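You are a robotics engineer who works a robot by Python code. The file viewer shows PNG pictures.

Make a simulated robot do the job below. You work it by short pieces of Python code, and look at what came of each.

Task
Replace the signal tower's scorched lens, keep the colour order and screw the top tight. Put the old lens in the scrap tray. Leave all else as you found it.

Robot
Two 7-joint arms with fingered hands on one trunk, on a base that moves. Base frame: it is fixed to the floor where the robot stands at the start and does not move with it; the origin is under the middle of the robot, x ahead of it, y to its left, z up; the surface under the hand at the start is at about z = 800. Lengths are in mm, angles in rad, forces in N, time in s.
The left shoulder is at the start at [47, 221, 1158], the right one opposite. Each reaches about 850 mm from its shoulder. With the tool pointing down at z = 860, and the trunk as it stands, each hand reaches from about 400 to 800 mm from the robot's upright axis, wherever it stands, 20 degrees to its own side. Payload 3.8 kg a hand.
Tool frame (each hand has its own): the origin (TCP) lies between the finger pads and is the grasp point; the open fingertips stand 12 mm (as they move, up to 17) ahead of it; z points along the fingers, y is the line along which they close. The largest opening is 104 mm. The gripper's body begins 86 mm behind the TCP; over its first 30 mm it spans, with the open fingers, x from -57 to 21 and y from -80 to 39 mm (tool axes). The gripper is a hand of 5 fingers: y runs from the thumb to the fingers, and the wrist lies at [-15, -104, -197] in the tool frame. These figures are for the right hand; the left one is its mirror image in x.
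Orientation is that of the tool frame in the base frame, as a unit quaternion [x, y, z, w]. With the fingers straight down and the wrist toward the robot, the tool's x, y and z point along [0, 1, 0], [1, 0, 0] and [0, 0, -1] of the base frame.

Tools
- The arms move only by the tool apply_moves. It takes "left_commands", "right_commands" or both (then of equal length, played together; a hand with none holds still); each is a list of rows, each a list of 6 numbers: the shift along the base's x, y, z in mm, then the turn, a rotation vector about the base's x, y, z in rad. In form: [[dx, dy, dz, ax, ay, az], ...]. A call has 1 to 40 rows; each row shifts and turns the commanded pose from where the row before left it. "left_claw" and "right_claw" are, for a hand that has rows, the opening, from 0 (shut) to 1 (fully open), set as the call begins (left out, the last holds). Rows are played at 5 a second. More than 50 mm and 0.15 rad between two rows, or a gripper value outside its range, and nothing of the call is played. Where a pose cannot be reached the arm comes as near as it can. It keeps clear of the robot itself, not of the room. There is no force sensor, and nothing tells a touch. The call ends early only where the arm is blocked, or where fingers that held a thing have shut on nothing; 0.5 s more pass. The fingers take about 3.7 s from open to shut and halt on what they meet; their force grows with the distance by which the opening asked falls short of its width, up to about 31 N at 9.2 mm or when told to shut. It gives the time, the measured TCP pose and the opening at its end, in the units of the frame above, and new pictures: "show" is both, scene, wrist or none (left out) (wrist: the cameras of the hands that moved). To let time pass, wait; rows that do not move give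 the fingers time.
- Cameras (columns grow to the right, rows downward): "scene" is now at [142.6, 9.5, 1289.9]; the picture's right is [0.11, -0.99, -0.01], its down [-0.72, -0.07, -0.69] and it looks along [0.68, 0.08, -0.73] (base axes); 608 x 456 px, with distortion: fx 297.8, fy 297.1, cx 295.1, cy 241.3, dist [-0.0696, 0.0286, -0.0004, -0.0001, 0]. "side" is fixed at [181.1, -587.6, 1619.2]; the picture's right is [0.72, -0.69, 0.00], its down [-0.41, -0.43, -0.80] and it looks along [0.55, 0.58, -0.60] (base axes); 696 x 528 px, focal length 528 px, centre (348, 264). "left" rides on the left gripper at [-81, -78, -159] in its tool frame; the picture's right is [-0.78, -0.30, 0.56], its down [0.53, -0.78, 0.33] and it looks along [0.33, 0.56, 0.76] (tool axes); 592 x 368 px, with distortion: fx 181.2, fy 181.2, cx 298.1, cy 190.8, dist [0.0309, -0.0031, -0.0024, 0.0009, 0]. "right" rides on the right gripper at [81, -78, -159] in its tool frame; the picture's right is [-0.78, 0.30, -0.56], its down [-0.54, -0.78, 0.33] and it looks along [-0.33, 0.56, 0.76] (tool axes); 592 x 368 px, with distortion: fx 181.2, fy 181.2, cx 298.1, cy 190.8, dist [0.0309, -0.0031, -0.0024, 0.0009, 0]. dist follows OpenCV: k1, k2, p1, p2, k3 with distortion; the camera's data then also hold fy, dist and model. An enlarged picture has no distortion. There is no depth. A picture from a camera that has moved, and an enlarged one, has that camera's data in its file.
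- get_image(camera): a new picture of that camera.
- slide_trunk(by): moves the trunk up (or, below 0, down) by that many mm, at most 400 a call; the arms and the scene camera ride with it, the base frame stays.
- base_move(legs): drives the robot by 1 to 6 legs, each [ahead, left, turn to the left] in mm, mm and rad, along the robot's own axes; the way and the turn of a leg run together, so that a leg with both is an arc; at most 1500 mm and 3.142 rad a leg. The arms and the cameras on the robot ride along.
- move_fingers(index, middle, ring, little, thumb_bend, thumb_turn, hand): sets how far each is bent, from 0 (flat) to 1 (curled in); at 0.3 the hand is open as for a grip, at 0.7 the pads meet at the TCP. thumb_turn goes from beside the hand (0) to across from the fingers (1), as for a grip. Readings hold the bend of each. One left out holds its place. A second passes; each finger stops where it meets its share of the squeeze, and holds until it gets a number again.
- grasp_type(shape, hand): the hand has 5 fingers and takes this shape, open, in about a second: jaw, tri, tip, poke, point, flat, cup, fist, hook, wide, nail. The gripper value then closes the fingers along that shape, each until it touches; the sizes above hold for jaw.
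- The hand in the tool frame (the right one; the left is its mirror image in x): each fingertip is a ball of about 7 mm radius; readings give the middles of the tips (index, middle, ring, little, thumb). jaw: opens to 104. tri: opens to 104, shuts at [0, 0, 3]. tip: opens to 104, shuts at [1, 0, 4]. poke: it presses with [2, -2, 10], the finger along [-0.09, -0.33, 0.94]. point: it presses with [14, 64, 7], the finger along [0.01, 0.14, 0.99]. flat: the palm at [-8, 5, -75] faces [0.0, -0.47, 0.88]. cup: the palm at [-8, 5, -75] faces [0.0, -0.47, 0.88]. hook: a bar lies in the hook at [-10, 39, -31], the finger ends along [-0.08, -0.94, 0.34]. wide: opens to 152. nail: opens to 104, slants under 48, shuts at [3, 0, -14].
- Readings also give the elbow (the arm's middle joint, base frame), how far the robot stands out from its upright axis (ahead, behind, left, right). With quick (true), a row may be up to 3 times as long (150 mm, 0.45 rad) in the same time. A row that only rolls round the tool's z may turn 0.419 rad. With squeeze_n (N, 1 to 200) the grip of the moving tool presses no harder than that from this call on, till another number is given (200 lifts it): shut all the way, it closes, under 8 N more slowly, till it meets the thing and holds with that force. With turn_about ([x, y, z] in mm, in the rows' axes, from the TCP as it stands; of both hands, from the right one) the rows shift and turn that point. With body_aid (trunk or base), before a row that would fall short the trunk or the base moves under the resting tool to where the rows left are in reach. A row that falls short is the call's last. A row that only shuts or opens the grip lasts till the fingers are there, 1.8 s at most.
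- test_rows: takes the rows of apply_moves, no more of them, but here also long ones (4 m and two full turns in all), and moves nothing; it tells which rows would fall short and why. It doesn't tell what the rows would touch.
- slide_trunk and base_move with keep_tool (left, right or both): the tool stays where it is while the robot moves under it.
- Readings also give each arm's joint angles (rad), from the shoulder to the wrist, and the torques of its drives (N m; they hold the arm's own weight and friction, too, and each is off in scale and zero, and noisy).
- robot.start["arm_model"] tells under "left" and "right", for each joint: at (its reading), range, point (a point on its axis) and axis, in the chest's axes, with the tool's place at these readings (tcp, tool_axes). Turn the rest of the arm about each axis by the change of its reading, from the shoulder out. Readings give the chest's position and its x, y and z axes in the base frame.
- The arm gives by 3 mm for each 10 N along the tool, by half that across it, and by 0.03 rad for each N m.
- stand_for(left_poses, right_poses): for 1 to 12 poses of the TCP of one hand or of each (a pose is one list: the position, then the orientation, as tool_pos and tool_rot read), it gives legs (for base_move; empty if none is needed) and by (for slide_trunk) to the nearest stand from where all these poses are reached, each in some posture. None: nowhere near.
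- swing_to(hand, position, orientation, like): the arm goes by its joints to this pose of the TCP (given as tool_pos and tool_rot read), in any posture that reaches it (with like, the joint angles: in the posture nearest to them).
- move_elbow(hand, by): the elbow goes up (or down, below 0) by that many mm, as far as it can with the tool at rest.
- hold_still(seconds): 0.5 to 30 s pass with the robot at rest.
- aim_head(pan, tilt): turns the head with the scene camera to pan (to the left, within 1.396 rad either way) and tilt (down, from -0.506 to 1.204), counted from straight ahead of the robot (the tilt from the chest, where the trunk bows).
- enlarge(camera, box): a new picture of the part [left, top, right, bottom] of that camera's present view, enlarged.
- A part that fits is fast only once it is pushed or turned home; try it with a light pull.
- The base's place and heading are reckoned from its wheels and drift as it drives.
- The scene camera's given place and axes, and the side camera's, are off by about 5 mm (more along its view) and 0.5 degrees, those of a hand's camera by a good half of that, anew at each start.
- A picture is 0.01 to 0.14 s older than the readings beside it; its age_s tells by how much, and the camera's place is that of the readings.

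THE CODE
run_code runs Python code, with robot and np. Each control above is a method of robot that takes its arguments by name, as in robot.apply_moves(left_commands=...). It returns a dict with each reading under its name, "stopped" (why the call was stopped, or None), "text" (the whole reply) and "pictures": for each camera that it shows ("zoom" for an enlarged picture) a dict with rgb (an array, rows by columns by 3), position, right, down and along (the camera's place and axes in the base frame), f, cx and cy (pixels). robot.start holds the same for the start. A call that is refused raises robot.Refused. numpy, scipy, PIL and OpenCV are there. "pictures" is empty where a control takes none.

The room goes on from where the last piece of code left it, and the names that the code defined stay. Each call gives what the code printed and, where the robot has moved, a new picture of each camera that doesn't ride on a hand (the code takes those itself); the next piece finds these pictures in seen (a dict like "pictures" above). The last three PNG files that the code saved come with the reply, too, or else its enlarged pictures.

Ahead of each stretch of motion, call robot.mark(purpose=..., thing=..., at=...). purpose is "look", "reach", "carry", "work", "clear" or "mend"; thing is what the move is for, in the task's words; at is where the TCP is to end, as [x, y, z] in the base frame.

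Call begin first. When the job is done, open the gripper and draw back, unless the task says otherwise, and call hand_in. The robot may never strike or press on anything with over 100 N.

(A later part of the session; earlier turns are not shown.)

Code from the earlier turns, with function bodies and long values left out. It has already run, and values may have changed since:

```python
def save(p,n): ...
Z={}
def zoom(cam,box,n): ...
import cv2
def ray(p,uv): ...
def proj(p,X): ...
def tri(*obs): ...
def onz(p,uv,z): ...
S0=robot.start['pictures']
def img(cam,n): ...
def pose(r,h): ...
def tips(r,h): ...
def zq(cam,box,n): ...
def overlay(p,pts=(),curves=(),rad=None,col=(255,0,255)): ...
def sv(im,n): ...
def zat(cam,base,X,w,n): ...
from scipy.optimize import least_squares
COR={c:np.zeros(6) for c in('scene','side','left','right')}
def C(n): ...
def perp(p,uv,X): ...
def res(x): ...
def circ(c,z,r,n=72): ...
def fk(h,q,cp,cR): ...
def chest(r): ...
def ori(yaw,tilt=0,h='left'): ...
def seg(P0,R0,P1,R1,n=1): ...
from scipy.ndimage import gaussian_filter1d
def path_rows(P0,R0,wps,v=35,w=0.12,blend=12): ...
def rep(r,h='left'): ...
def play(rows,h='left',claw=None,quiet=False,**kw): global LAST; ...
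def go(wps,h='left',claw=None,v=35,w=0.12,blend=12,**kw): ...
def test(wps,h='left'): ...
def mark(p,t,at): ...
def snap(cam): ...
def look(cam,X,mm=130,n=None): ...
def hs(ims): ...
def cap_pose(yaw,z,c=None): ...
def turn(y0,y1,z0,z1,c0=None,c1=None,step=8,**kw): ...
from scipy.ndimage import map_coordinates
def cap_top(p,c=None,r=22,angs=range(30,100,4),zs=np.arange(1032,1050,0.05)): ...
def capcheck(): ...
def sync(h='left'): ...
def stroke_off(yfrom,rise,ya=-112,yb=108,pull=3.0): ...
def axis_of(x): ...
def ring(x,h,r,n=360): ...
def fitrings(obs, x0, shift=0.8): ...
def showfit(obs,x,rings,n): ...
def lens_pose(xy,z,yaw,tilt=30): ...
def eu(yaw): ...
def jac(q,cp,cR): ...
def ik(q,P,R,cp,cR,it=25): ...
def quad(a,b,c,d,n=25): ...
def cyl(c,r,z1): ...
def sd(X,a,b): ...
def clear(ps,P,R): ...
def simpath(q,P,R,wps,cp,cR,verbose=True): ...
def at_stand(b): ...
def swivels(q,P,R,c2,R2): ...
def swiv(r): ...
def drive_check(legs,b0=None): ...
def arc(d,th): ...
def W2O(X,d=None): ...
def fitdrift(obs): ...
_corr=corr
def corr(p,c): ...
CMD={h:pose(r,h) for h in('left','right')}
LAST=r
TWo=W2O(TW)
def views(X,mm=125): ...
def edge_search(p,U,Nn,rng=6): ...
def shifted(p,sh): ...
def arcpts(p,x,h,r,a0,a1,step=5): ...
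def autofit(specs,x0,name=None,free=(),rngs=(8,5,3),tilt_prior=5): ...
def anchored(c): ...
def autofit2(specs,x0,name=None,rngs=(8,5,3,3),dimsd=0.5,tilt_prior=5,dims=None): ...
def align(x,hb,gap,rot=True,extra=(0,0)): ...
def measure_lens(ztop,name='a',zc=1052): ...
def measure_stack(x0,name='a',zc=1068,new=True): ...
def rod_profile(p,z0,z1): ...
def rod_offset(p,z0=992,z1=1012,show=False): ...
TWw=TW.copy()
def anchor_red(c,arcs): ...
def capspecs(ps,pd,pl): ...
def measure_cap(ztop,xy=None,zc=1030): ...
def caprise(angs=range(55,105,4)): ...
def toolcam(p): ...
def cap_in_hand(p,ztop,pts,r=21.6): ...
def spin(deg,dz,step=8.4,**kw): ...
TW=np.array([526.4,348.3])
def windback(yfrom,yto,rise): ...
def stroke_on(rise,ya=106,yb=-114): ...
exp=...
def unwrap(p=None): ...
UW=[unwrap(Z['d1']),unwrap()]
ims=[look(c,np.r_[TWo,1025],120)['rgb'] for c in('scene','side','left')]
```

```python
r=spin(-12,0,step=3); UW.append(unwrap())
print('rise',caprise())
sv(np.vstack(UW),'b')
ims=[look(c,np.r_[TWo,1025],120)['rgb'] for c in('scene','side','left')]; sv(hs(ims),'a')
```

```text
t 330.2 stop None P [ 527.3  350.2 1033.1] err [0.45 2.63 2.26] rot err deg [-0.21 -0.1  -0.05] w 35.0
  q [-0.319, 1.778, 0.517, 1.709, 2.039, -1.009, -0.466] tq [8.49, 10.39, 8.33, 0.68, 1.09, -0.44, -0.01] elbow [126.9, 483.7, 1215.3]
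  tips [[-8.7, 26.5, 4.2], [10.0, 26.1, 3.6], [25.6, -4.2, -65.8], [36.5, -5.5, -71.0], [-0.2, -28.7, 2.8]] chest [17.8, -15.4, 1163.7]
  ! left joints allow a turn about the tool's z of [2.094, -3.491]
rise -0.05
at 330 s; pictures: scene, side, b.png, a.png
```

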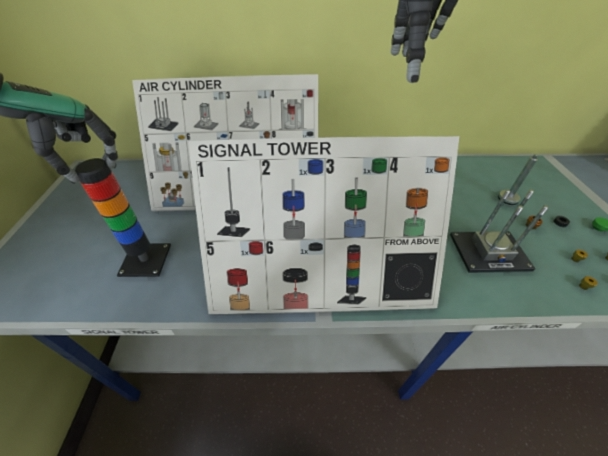

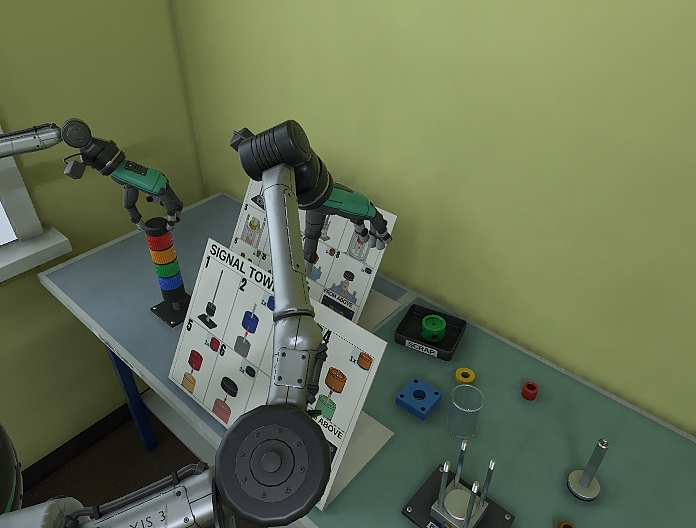

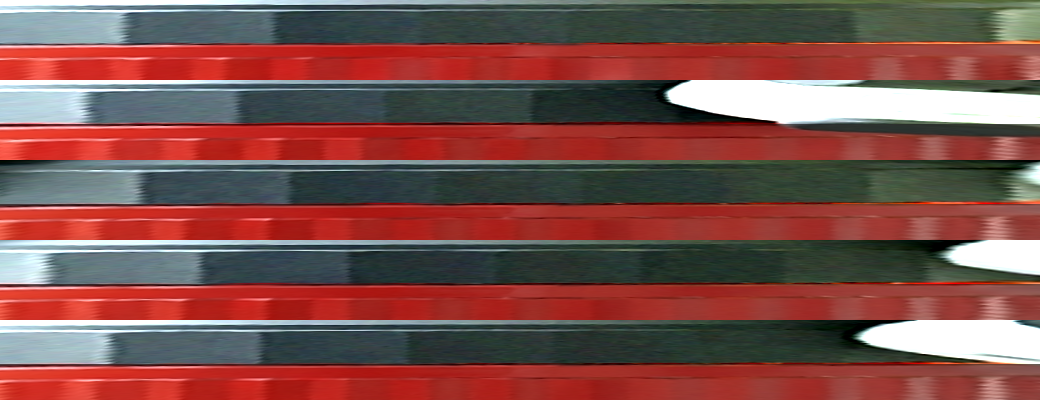

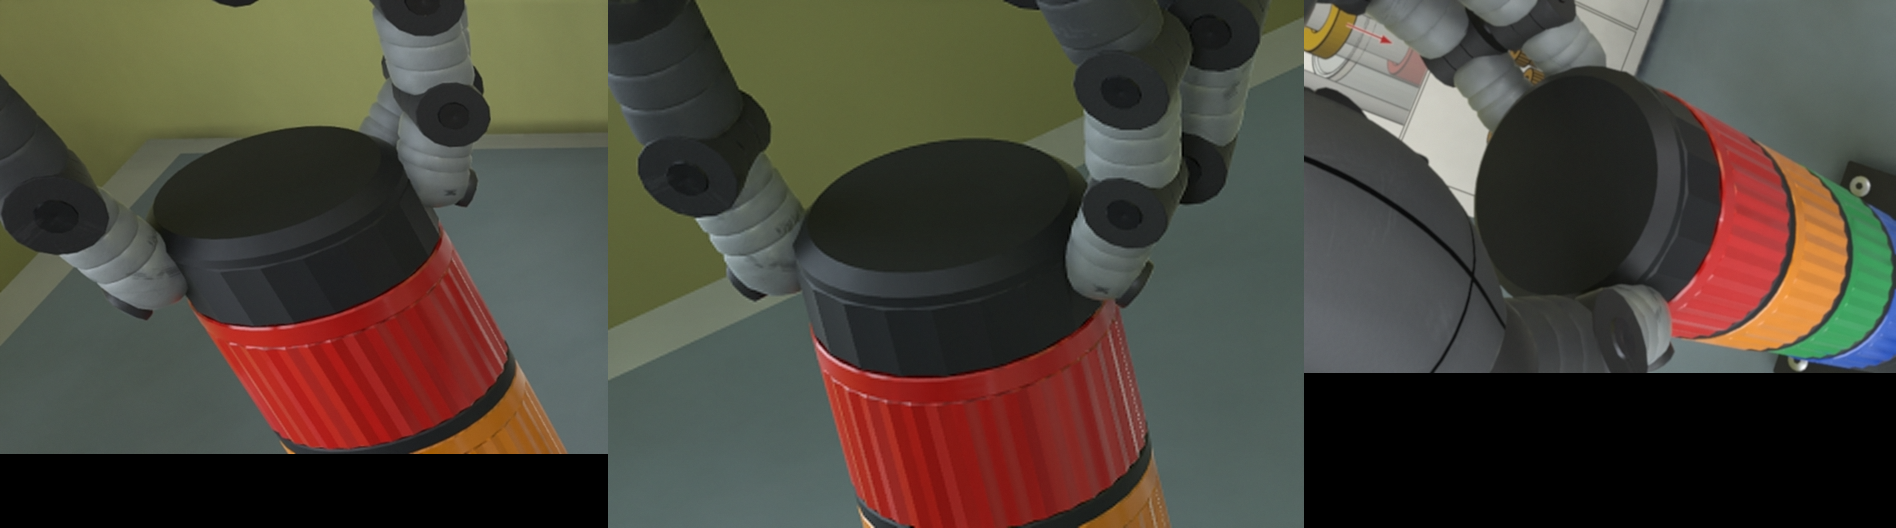

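```python
def phase(u):
    g=np.abs(gaussian_filter1d(u[16:38,20:460].astype(float).mean((0,2)),4,order=1)); xs=np.arange(20,460); g=np.minimum(g,1.2)**2
    return (np.angle((g*np.exp(2j*np.pi*xs/149)).sum())/2/np.pi*18)%18
print([round(phase(u),1) for u in UW])
r=spin(-14,0,step=3.5); UW.append(unwrap())
print('followed',(phase(UW[-2])-phase(UW[-1])+2)%18-2,'rise',caprise())
sv(np.vstack(UW),'b')
ims=[look(c,np.r_[TWo,1025],120)['rgb'] for c in('scene','side','left')]; sv(hs(ims),'a')
```

```text
[np.float64(14.9), np.float64(10.4), np.float64(16.9), np.float64(5.8), np.float64(13.2)]
t 331.5 stop None P [ 526.9  349.4 1033.6] err [0.24 1.92 2.76] rot err deg [-0.14 -0.29  0.17] w 34.6
  q [-0.44, 1.852, 0.583, 1.587, 2.262, -1.08, -0.822] tq [9.84, 9.74, 8.44, -0.08, 1.07, -0.1, -0.04] elbow [146.9, 478.1, 1227.8]
  tips [[-8.7, 26.5, 4.2], [10.0, 26.1, 3.6], [25.6, -4.2, -65.8], [36.5, -5.5, -71.0], [-0.2, -28.7, 2.8]] chest [17.5, -14.8, 1162.0]
  ! left joints allow a turn about the tool's z of [1.745, -3.665]
followed 13.925613728941407 rise -0.05
at 331 s; pictures: scene, side, b.png, a.png
```

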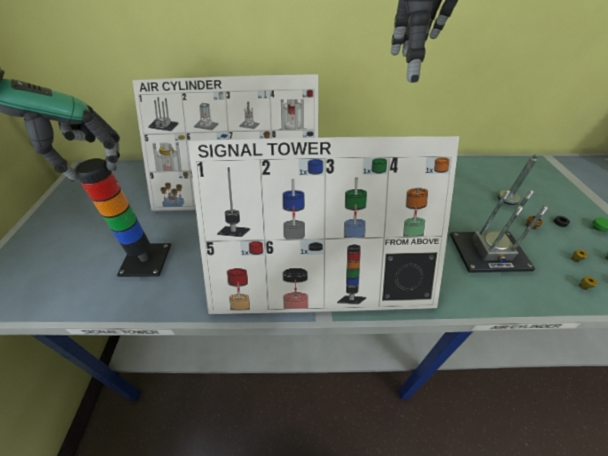

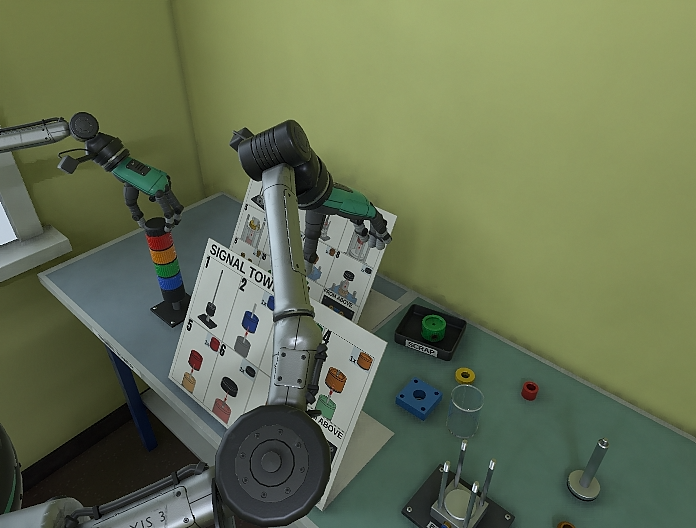

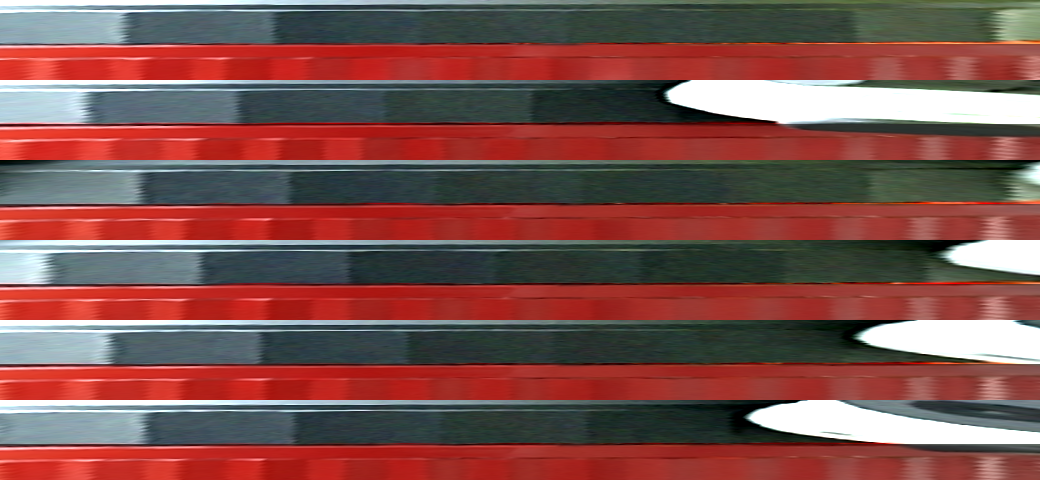

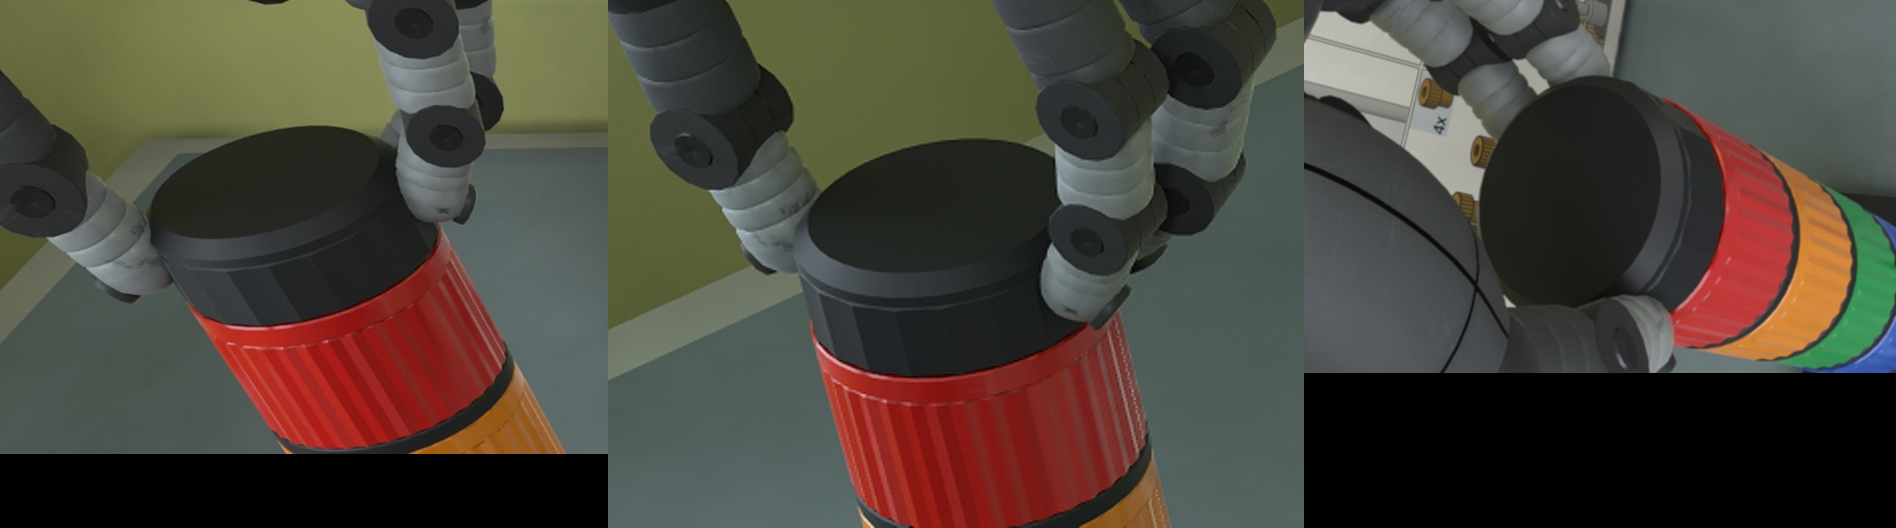

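```python
yaw=-52
for i in range(3):
    r=spin(-14,0,step=4.7); yaw-=14; UW.append(unwrap())
    fo=(phase(UW[-2])-phase(UW[-1])+2)%18-2; print('yaw',yaw,'followed',fo,'rise',caprise(range(75,125,4)))
    if fo<10 or r['stopped']: break
sv(np.vstack(UW),'b')
ims=[look(c,np.r_[TWo,1025],120)['rgb'] for c in('scene','side','left')]; sv(hs(ims),'a')
```

```text
t 332.6 stop None P [ 527.1  349.2 1033.5] err [0.65 1.75 2.66] rot err deg [-0.24 -0.52  0.49] w 34.1
  q [-0.569, 1.93, 0.654, 1.454, 2.433, -1.201, -1.131] tq [9.88, 9.34, 7.69, -0.2, 1.09, -0.47, -0.12] elbow [166.8, 464.7, 1236.7]
  tips [[-9.1, 25.7, 4.6], [9.1, 26.0, 4.7], [25.6, -4.2, -65.8], [36.5, -5.5, -71.0], [-0.2, -30.4, 3.7]] chest [17.1, -15.0, 1162.1]
  ! left joints allow a turn about the tool's z of [1.571, -3.84]
yaw -66 followed 13.742779223373457 rise -0.1
t 333.8 stop None P [ 527.   349.1 1033.6] err [0.76 1.64 2.76] rot err deg [-0.44 -0.27  0.33] w 34.0
  q [-0.686, 2.021, 0.716, 1.314, 2.546, -1.358, -1.401] tq [11.37, 7.66, 7.59, -0.69, 1.08, -1.13, -0.18] elbow [192.3, 454.6, 1240.6]
  tips [[-9.1, 25.7, 4.6], [9.1, 26.0, 4.7], [25.6, -4.2, -65.8], [36.5, -5.5, -71.0], [-0.2, -30.4, 3.7]] chest [17.7, -15.2, 1162.0]
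  ! left joints allow a turn about the tool's z of [1.222, -4.189]
yaw -80 followed 13.717871538654386 rise -0.15
t 334.9 stop None P [ 526.8  347.6 1033.5] err [0.76 0.08 2.66] rot err deg [-0.47 -0.21  0.79] w 34.4
  q [-0.785, 2.112, 0.764, 1.183, 2.604, -1.517, -1.634] tq [12.4, 6.97, 6.94, -1.37, 0.75, -1.38, -0.28] elbow [215.5, 439.2, 1244.7]
  tips [[-9.1, 25.7, 4.6], [8.3, 26.4, 4.3], [25.6, -4.2, -65.8], [36.5, -5.5, -71.0], [-1.3, -30.7, 3.1]] chest [17.9, -15.3, 1162.0]
  ! left joints allow a turn about the tool's z of [1.047, -4.363]
yaw -94 followed 11.482154510416034 rise -0.2
at 335 s; pictures: scene, side, b.png, a.png
```

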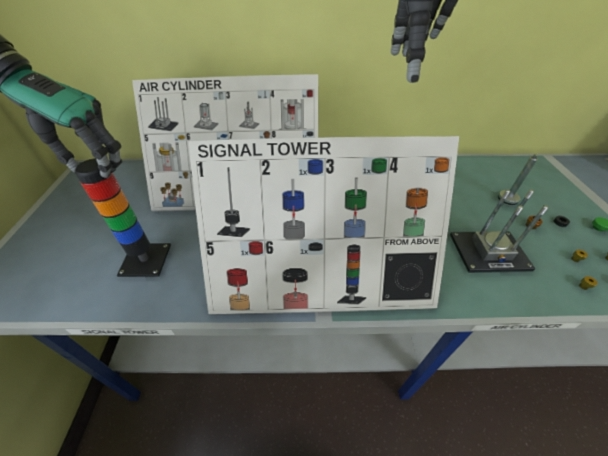

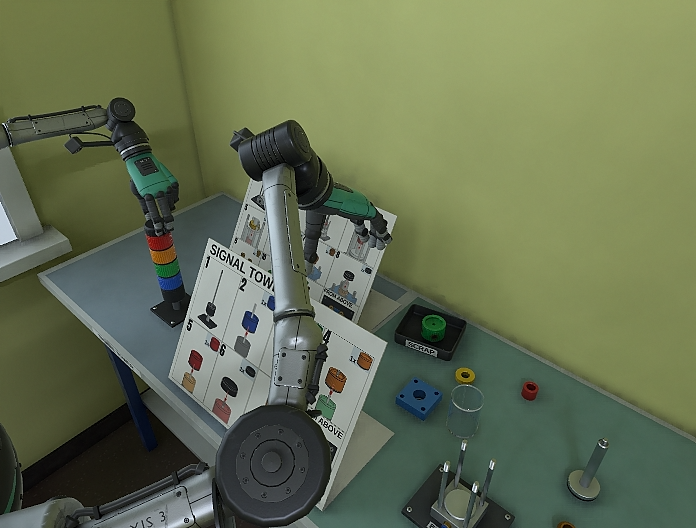

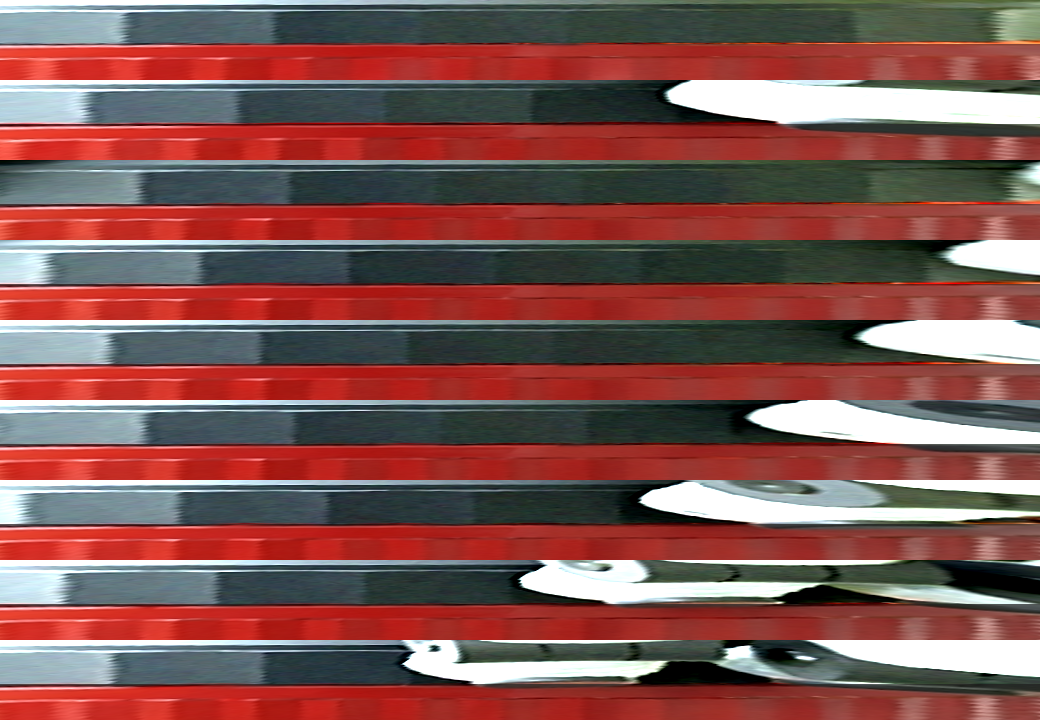

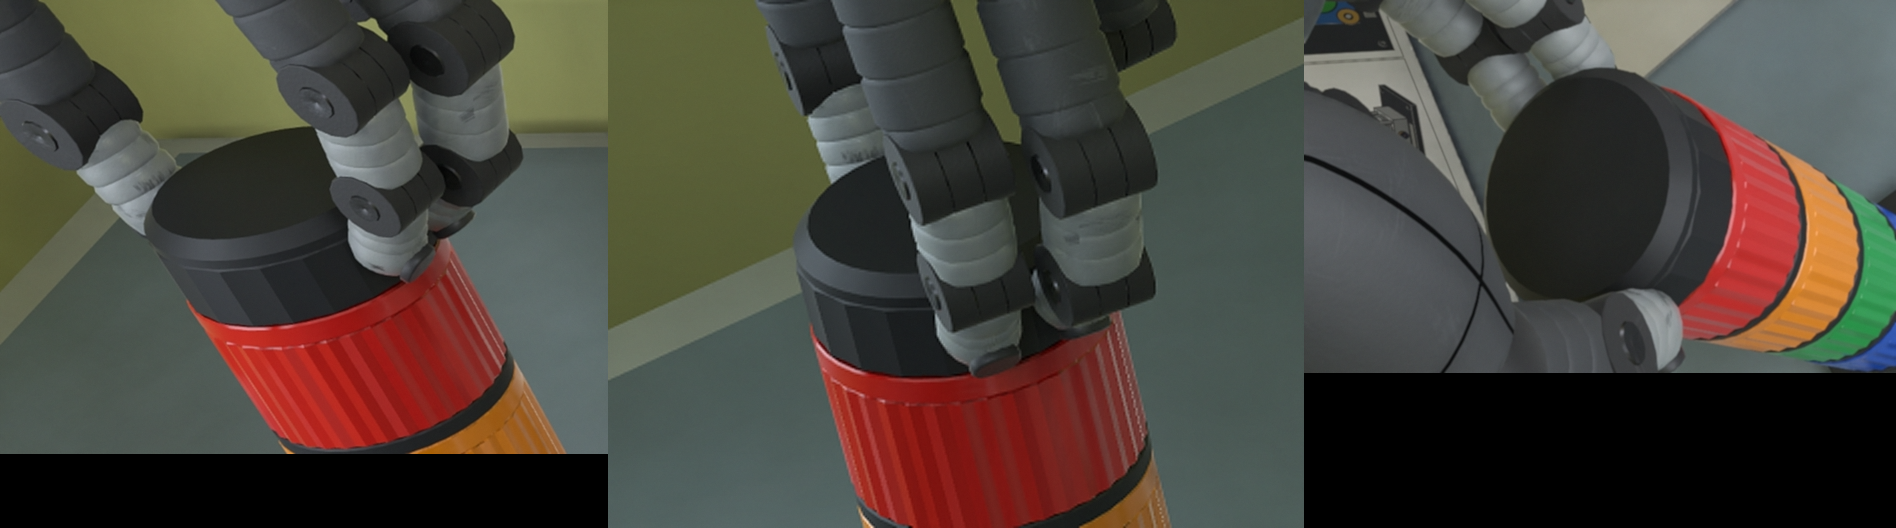

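```python
def unwrap_hand():
    p=look('left',np.r_[TWo,1025],120,'lh'); return np.clip((np.asarray(p['rgb'])[60:310,330:480].astype(float)-15)*4,0,255).astype('uint8').repeat(2,0).repeat(2,1)
HH=[unwrap_hand()]
for i in range(2):
    r=spin(-12,0,step=4); yaw-=12; UW.append(unwrap()); HH.append(unwrap_hand())
    if r['stopped'] or r['left_joint torques'][6]<-0.7: break
sv(np.vstack(UW[-4:]),'b'); sv(hs(HH),'c')
ims=[look(c,np.r_[TWo,1025],120)['rgb'] for c in('scene','side','left')]; sv(hs(ims),'a')
```

```text
t 335.9 stop None P [ 526.7  347.4 1033.4] err [ 0.81 -0.21  2.56] rot err deg [-0.63 -0.37  0.94] w 34.7
  q [-0.859, 2.189, 0.799, 1.075, 2.621, -1.651, -1.824] tq [13.13, 5.58, 5.96, -1.55, 0.55, -2.01, -0.33] elbow [237.3, 423.9, 1242.6]
  tips [[-9.1, 25.7, 4.6], [8.3, 26.4, 4.3], [25.6, -4.2, -65.8], [36.5, -5.5, -71.0], [-1.3, -30.7, 3.1]] chest [17.3, -16.1, 1164.7]
  ! left joints allow a turn about the tool's z of [0.873, -4.538]
t 337.2 stop None P [ 526.7  347.2 1033.4] err [ 0.94 -0.53  2.56] rot err deg [-0.25 -0.06  1.29] w 34.7
  q [-0.925, 2.272, 0.826, 0.969, 2.611, -1.784, -2.005] tq [14.2, 4.63, 5.16, -1.35, 0.22, -1.79, -0.42] elbow [256.3, 408.1, 1243.1]
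  tips [[-7.9, 27.2, 4.0], [8.3, 26.4, 4.3], [25.6, -4.2, -65.8], [36.5, -5.5, -71.0], [-2.7, -30.4, 3.5]] chest [16.9, -16.0, 1164.7]
  ! left joints allow a turn about the tool's z of [0.698, -4.887]
at 337 s; pictures: scene, side, b.png, c.png, a.png
```

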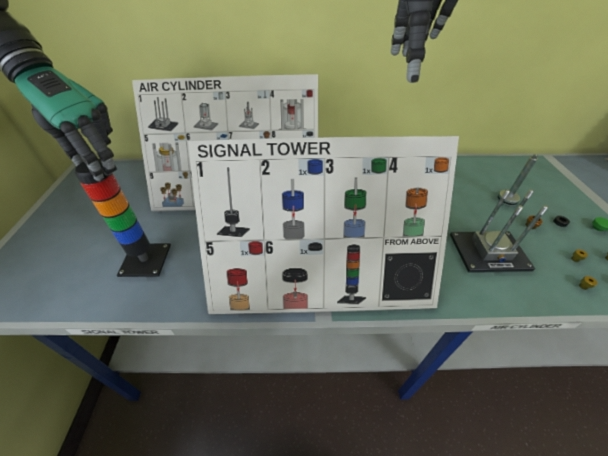

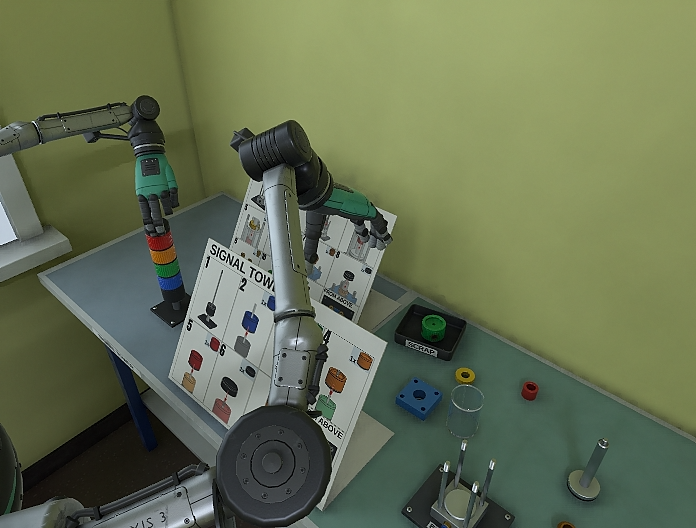

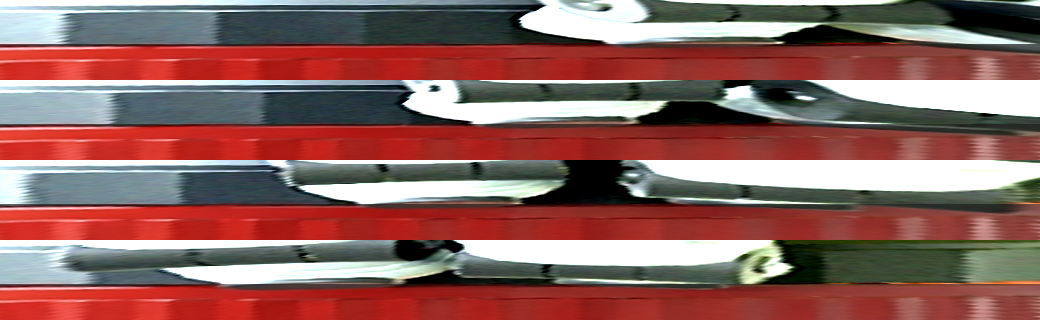

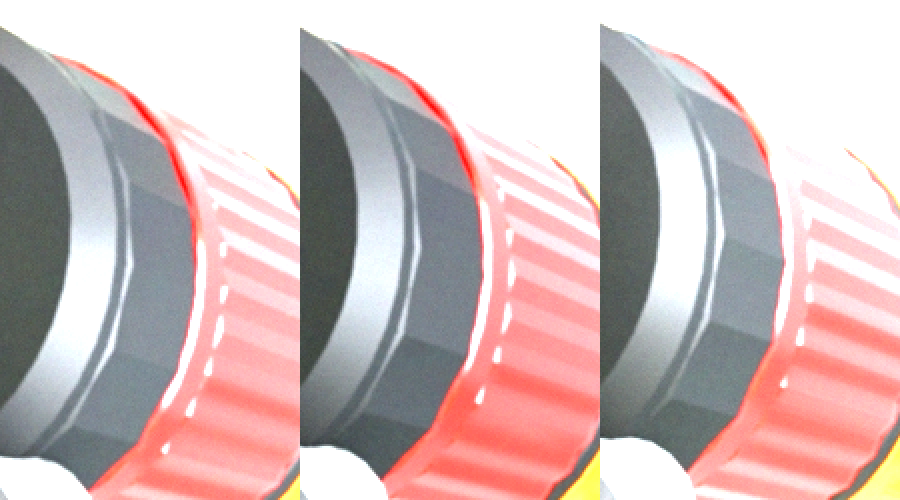

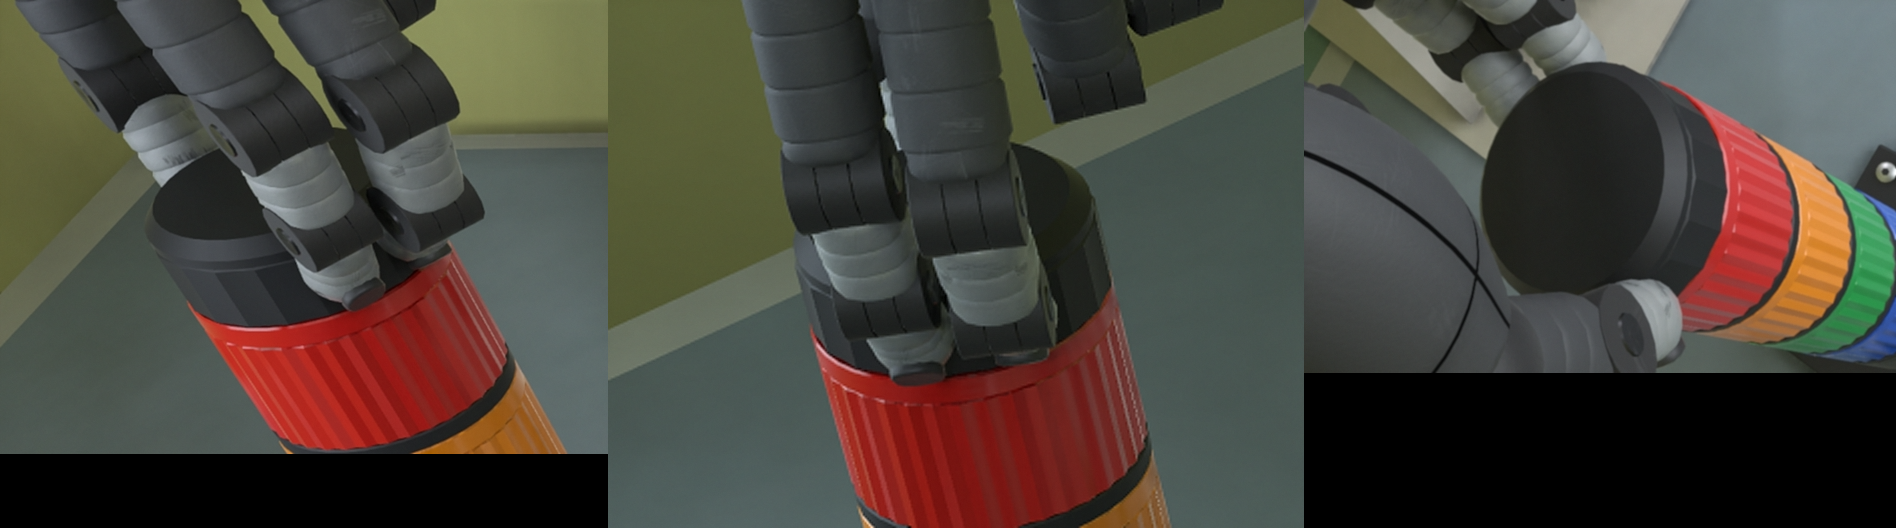

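```python
test([cap_pose(-126,1031,TW),cap_pose(-134,1031,TW)])
r=spin(-14,0,step=3.5); yaw-=14; UW.append(unwrap()); HH.append(unwrap_hand())
sv(np.vstack(UW[-3:]),'b'); sv(hs(HH),'c')
```

```text
every row is in reach
t 338.6 stop None P [ 526.1  347.9 1034.7] err [ 0.46 -0.01  3.86] rot err deg [-0.36  0.02  1.5 ] w 34.7
  q [-0.981, 2.356, 0.846, 0.871, 2.571, -1.918, -2.224] tq [15.45, 3.83, 5.4, -1.66, 0.2, -1.83, -0.62] elbow [276.7, 386.6, 1239.3]
  tips [[-8.1, 26.1, 3.2], [8.9, 25.1, 3.2], [25.6, -4.2, -65.8], [36.5, -5.5, -71.0], [-3.1, -30.9, 2.9]] chest [17.0, -16.0, 1164.7]
  ! left joints allow a turn about the tool's z of [0.349, -5.061]
at 339 s; pictures: scene, side, b.png, c.png
```

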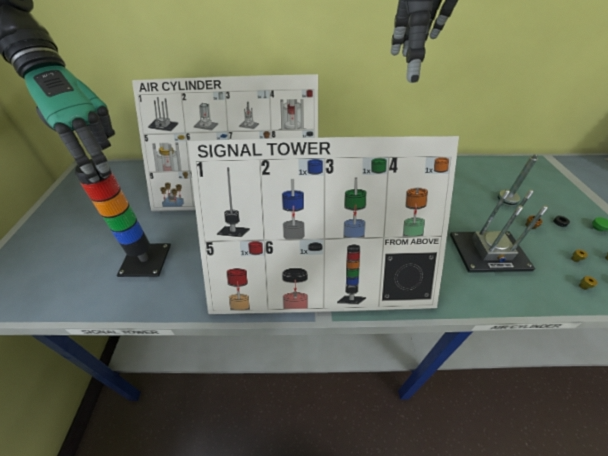

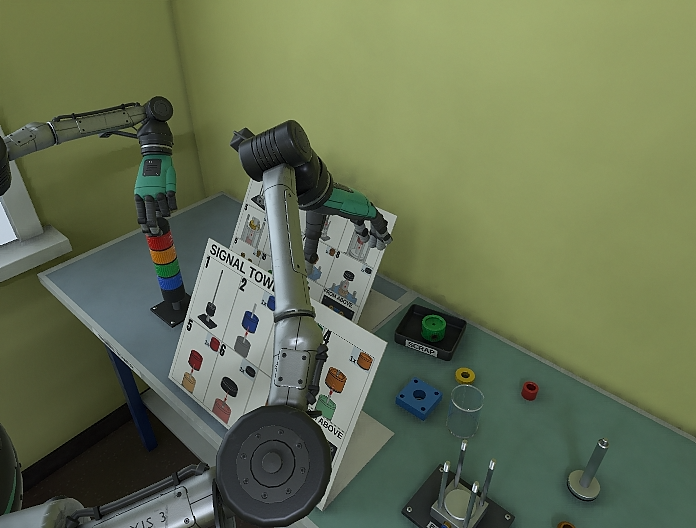

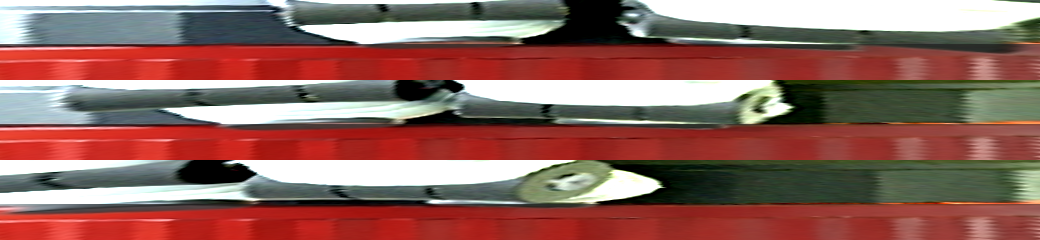

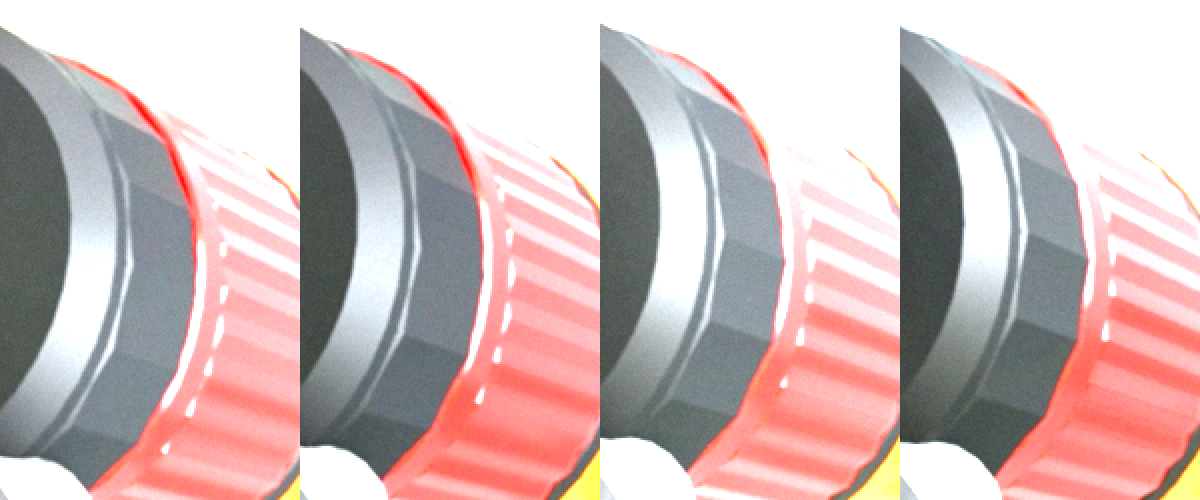

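```python
HOME=(np.array([410.,330.,1160.]),ori(-20))
mark('clear','top of the signal tower',HOME[0])
r=play([[0]*6],claw=0.7,quiet=True)
P,R=CMD['left']
r=go([(P+[0,0,55],ori(-118)),HOME],claw=1.0,v=30,blend=14)
UW.append(unwrap()); print('rise',caprise())
sv(np.vstack([UW[0]]+UW[-2:]),'b')
sv(hs([look(c,np.r_[TWo,930],380)['rgb'] for c in('scene','side','left')]),'a')
now=np.asarray(snap('side')['rgb']); old=np.asarray(S0['side']['rgb'])
df=np.clip(np.abs(now.astype(float)*old.mean()/now.mean()-old)*3,0,255).astype('uint8')
sv(hs([zq('side',[385,290,495,373],'u1')['rgb'],df]),'c')
```

```text
t 344.3 stop None P [ 410.1  330.9 1165.1] err [0.1 0.9 5.1] rot err deg [ 0.01 -0.41  0.05] w 103.7
  q [0.0, 1.468, 0.853, 2.072, 1.721, -1.609, 0.183] tq [6.27, 11.05, 6.43, -0.7, -0.15, 0.76, -0.02] elbow [95.0, 498.3, 1148.5]
  tips [[-9.1, 57.6, 2.5], [7.4, 58.9, 3.2], [25.1, -7.2, -54.4], [36.8, -7.9, -61.8], [0.0, -58.9, 1.7]] chest [17.0, -16.3, 1162.5]
  ! left joints allow a turn about the tool's z of [2.269, -2.618]
rise -0.05
at 344 s; pictures: scene, side, b.png, a.png, c.png
```

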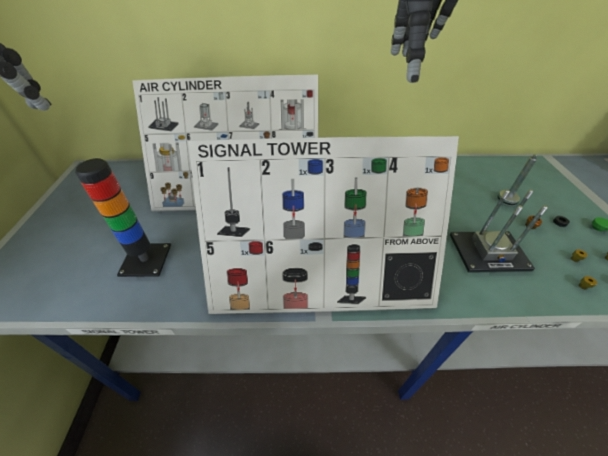

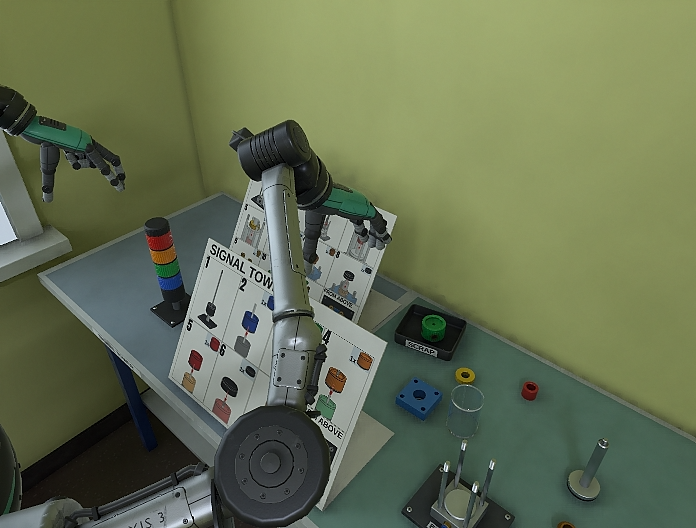

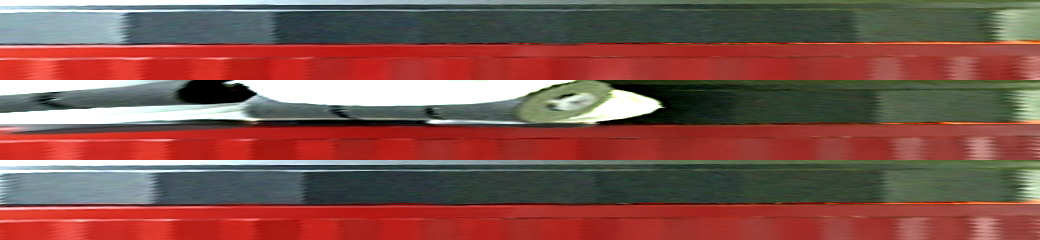

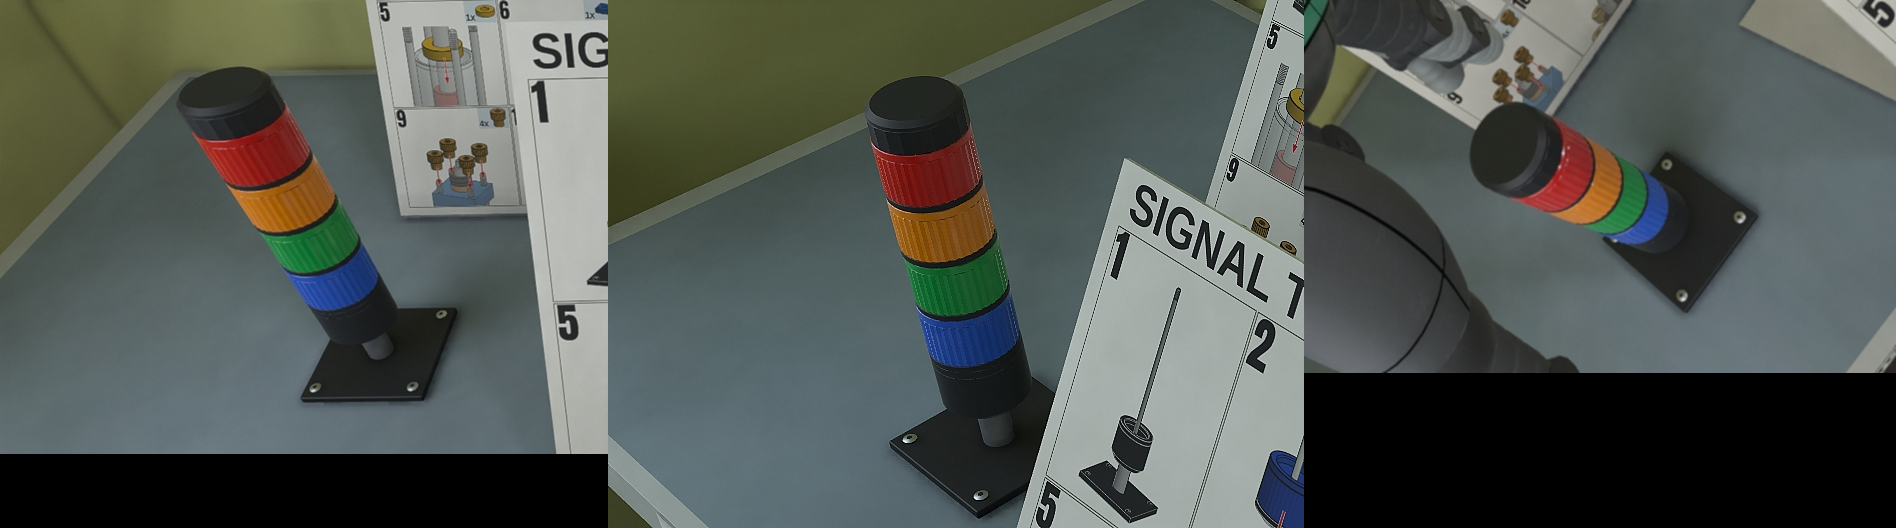

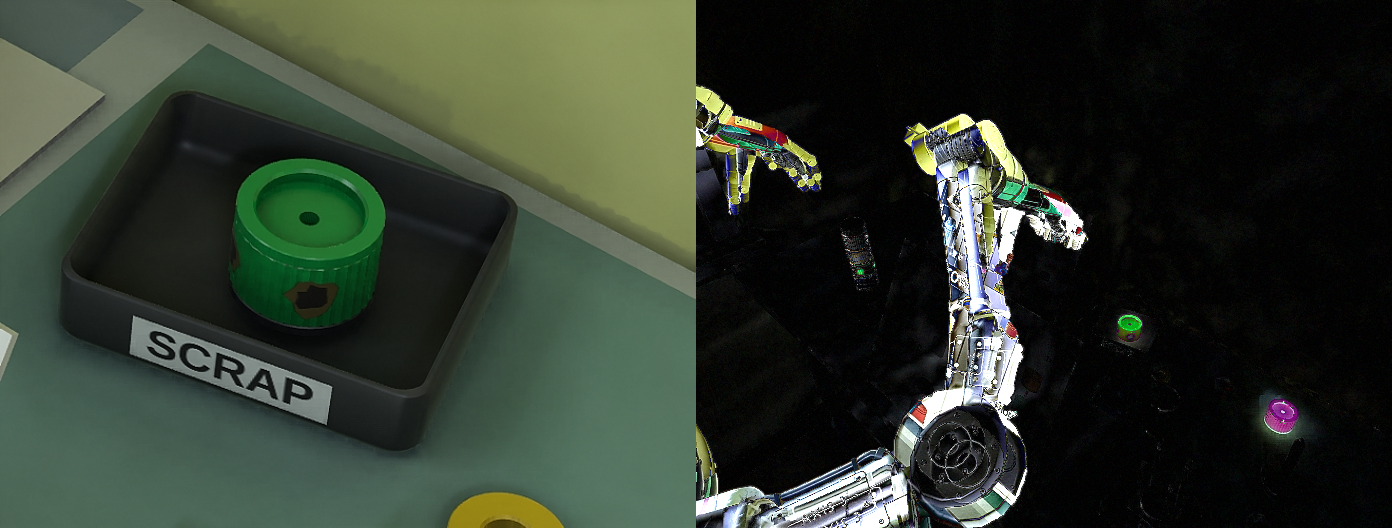

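```python
for a in(range(20,50,4),range(55,105,4),range(75,125,4),range(105,140,4)): print(a,[caprise(a) for _ in range(3)])
def g(p): return np.asarray(p['rgb']).astype(np.float32).mean(2)
for nm,(y0,y1,x0,x1) in dict(capfar=(45,85,225,360),capnear=(110,150,205,300),red=(250,300,235,410),orange=(350,395,265,430)).items():
    A=cv2.GaussianBlur(g(Z['d1']),(0,0),1.5); B=cv2.GaussianBlur(g(Z['sidec']),(0,0),1.5); yy,xx=np.mgrid[y0:y1,x0:x1]
    s=least_squares(lambda d:(d[2]*map_coordinates(B,[yy+d[1],xx+d[0]],order=3)+d[3]-A[y0:y1,x0:x1]).ravel().astype(float),[0.1,0.1,1,0.1],diff_step=None,jac='3-point',x_scale=[1,1,.1,1]) if False else None
    best=min((np.std(map_coordinates(B,[yy+dy,xx+dx],order=1)*A[y0:y1,x0:x1].mean()/B[y0:y1,x0:x1].mean()-A[y0:y1,x0:x1]),round(dx,1),round(dy,1)) for dx in np.arange(-2,2.01,.1) for dy in np.arange(-2,2.01,.1))
    print(nm,best,'down mm',round(best[2]*0.3/0.87,2))
sv(hs([Z['d1']['rgb'][20:220,170:420],Z['sidec']['rgb'][20:220,170:420]]).repeat(3,0).repeat(3,1),'a')
```

```text
range(20, 50, 4) [-0.05, -0.05, -0.05]
range(55, 105, 4) [-0.05, -0.05, -0.05]
range(75, 125, 4) [-0.05, -0.05, -0.05]
range(105, 140, 4) [-0.1, -0.1, -0.1]
capfar (np.float32(0.4528133), np.float64(0.1), np.float64(0.2)) down mm 0.07
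capnear (np.float32(1.2155215), np.float64(0.5), np.float64(0.3)) down mm 0.1
red (np.float32(4.9259005), np.float64(-0.8), np.float64(1.2)) down mm 0.41
orange (np.float32(5.165341), np.float64(-1.7), np.float64(1.6)) down mm 0.55
at 344 s; pictures: a.png
```

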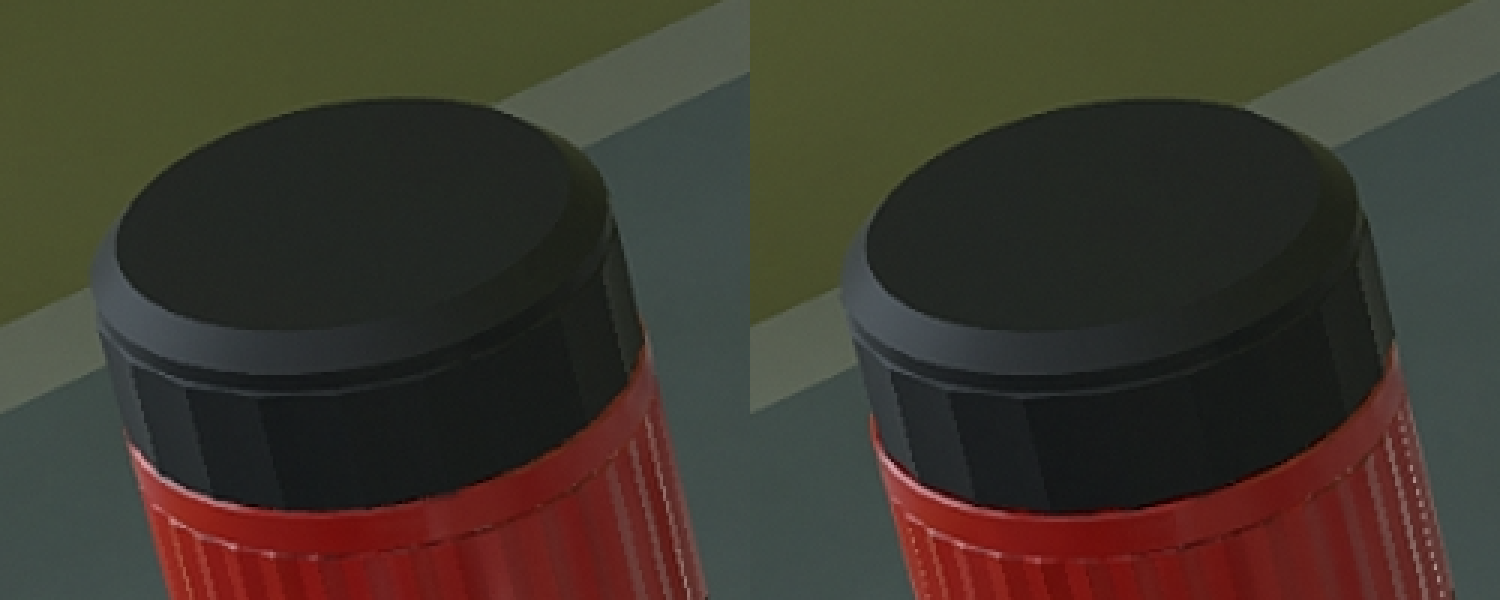

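```python
def shiftfit(A,B,box,rng=2.5):
    y0,y1,x0,x1=box; A=cv2.GaussianBlur(A.astype(np.float32).mean(2),(0,0),1.2); B=cv2.GaussianBlur(B.astype(np.float32).mean(2),(0,0),1.2); yy,xx=np.mgrid[y0:y1,x0:x1]; a=A[y0:y1,x0:x1].ravel()
    return max((round(float(np.corrcoef(map_coordinates(B,[yy+dy,xx],order=3).ravel(),a)[0,1]),5),round(float(dy),2)) for dy in np.arange(-rng,rng+.01,.05))
loaded=np.asarray(ims[1]); free=np.asarray(look('side',np.r_[TWo,1025],120)['rgb'])
for nm,box in dict(far_right=(132,165,415,455),chamfer=(195,245,440,480),bottom=(300,340,455,495),redrim=(385,420,270,430)).items():
    c,dy=shiftfit(loaded,free,box); print(nm,c,dy,'moved up mm',round(-dy*0.172/0.87,2))
sv(hs([np.clip(i[120:420,380:540].astype(float)*2,0,255).astype('uint8') for i in(loaded,free)]).repeat(3,0).repeat(3,1),'a')
sv(np.vstack([u[:,700:] for u in(UW[0],UW[-3],UW[-2],UW[-1])]).repeat(3,0).repeat(3,1),'b')
for i in range(2,len(UW)): print(i,shiftfit(UW[0],UW[i],(3,14,20,260),2),end='; ')
```

```text
far_right 0.9944 -0.45 moved up mm 0.09
chamfer 0.31611 -0.9 moved up mm 0.18
bottom 0.97959 -0.75 moved up mm 0.15
redrim 0.89593 -0.5 moved up mm 0.1
2 (0.46815, 0.25); 3 (0.90734, -0.15); 4 (0.97802, 0.0); 5 (0.97364, 0.1); 6 (0.94382, 0.2); 7 (0.91307, 0.15); 8 (0.97599, 0.4); 9 (0.937, 0.35); 10 (0.65295, 2.0); 11 (0.61004, 0.6); 12 (0.95864, 0.15);
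at 344 s; pictures: a.png, b.png
```

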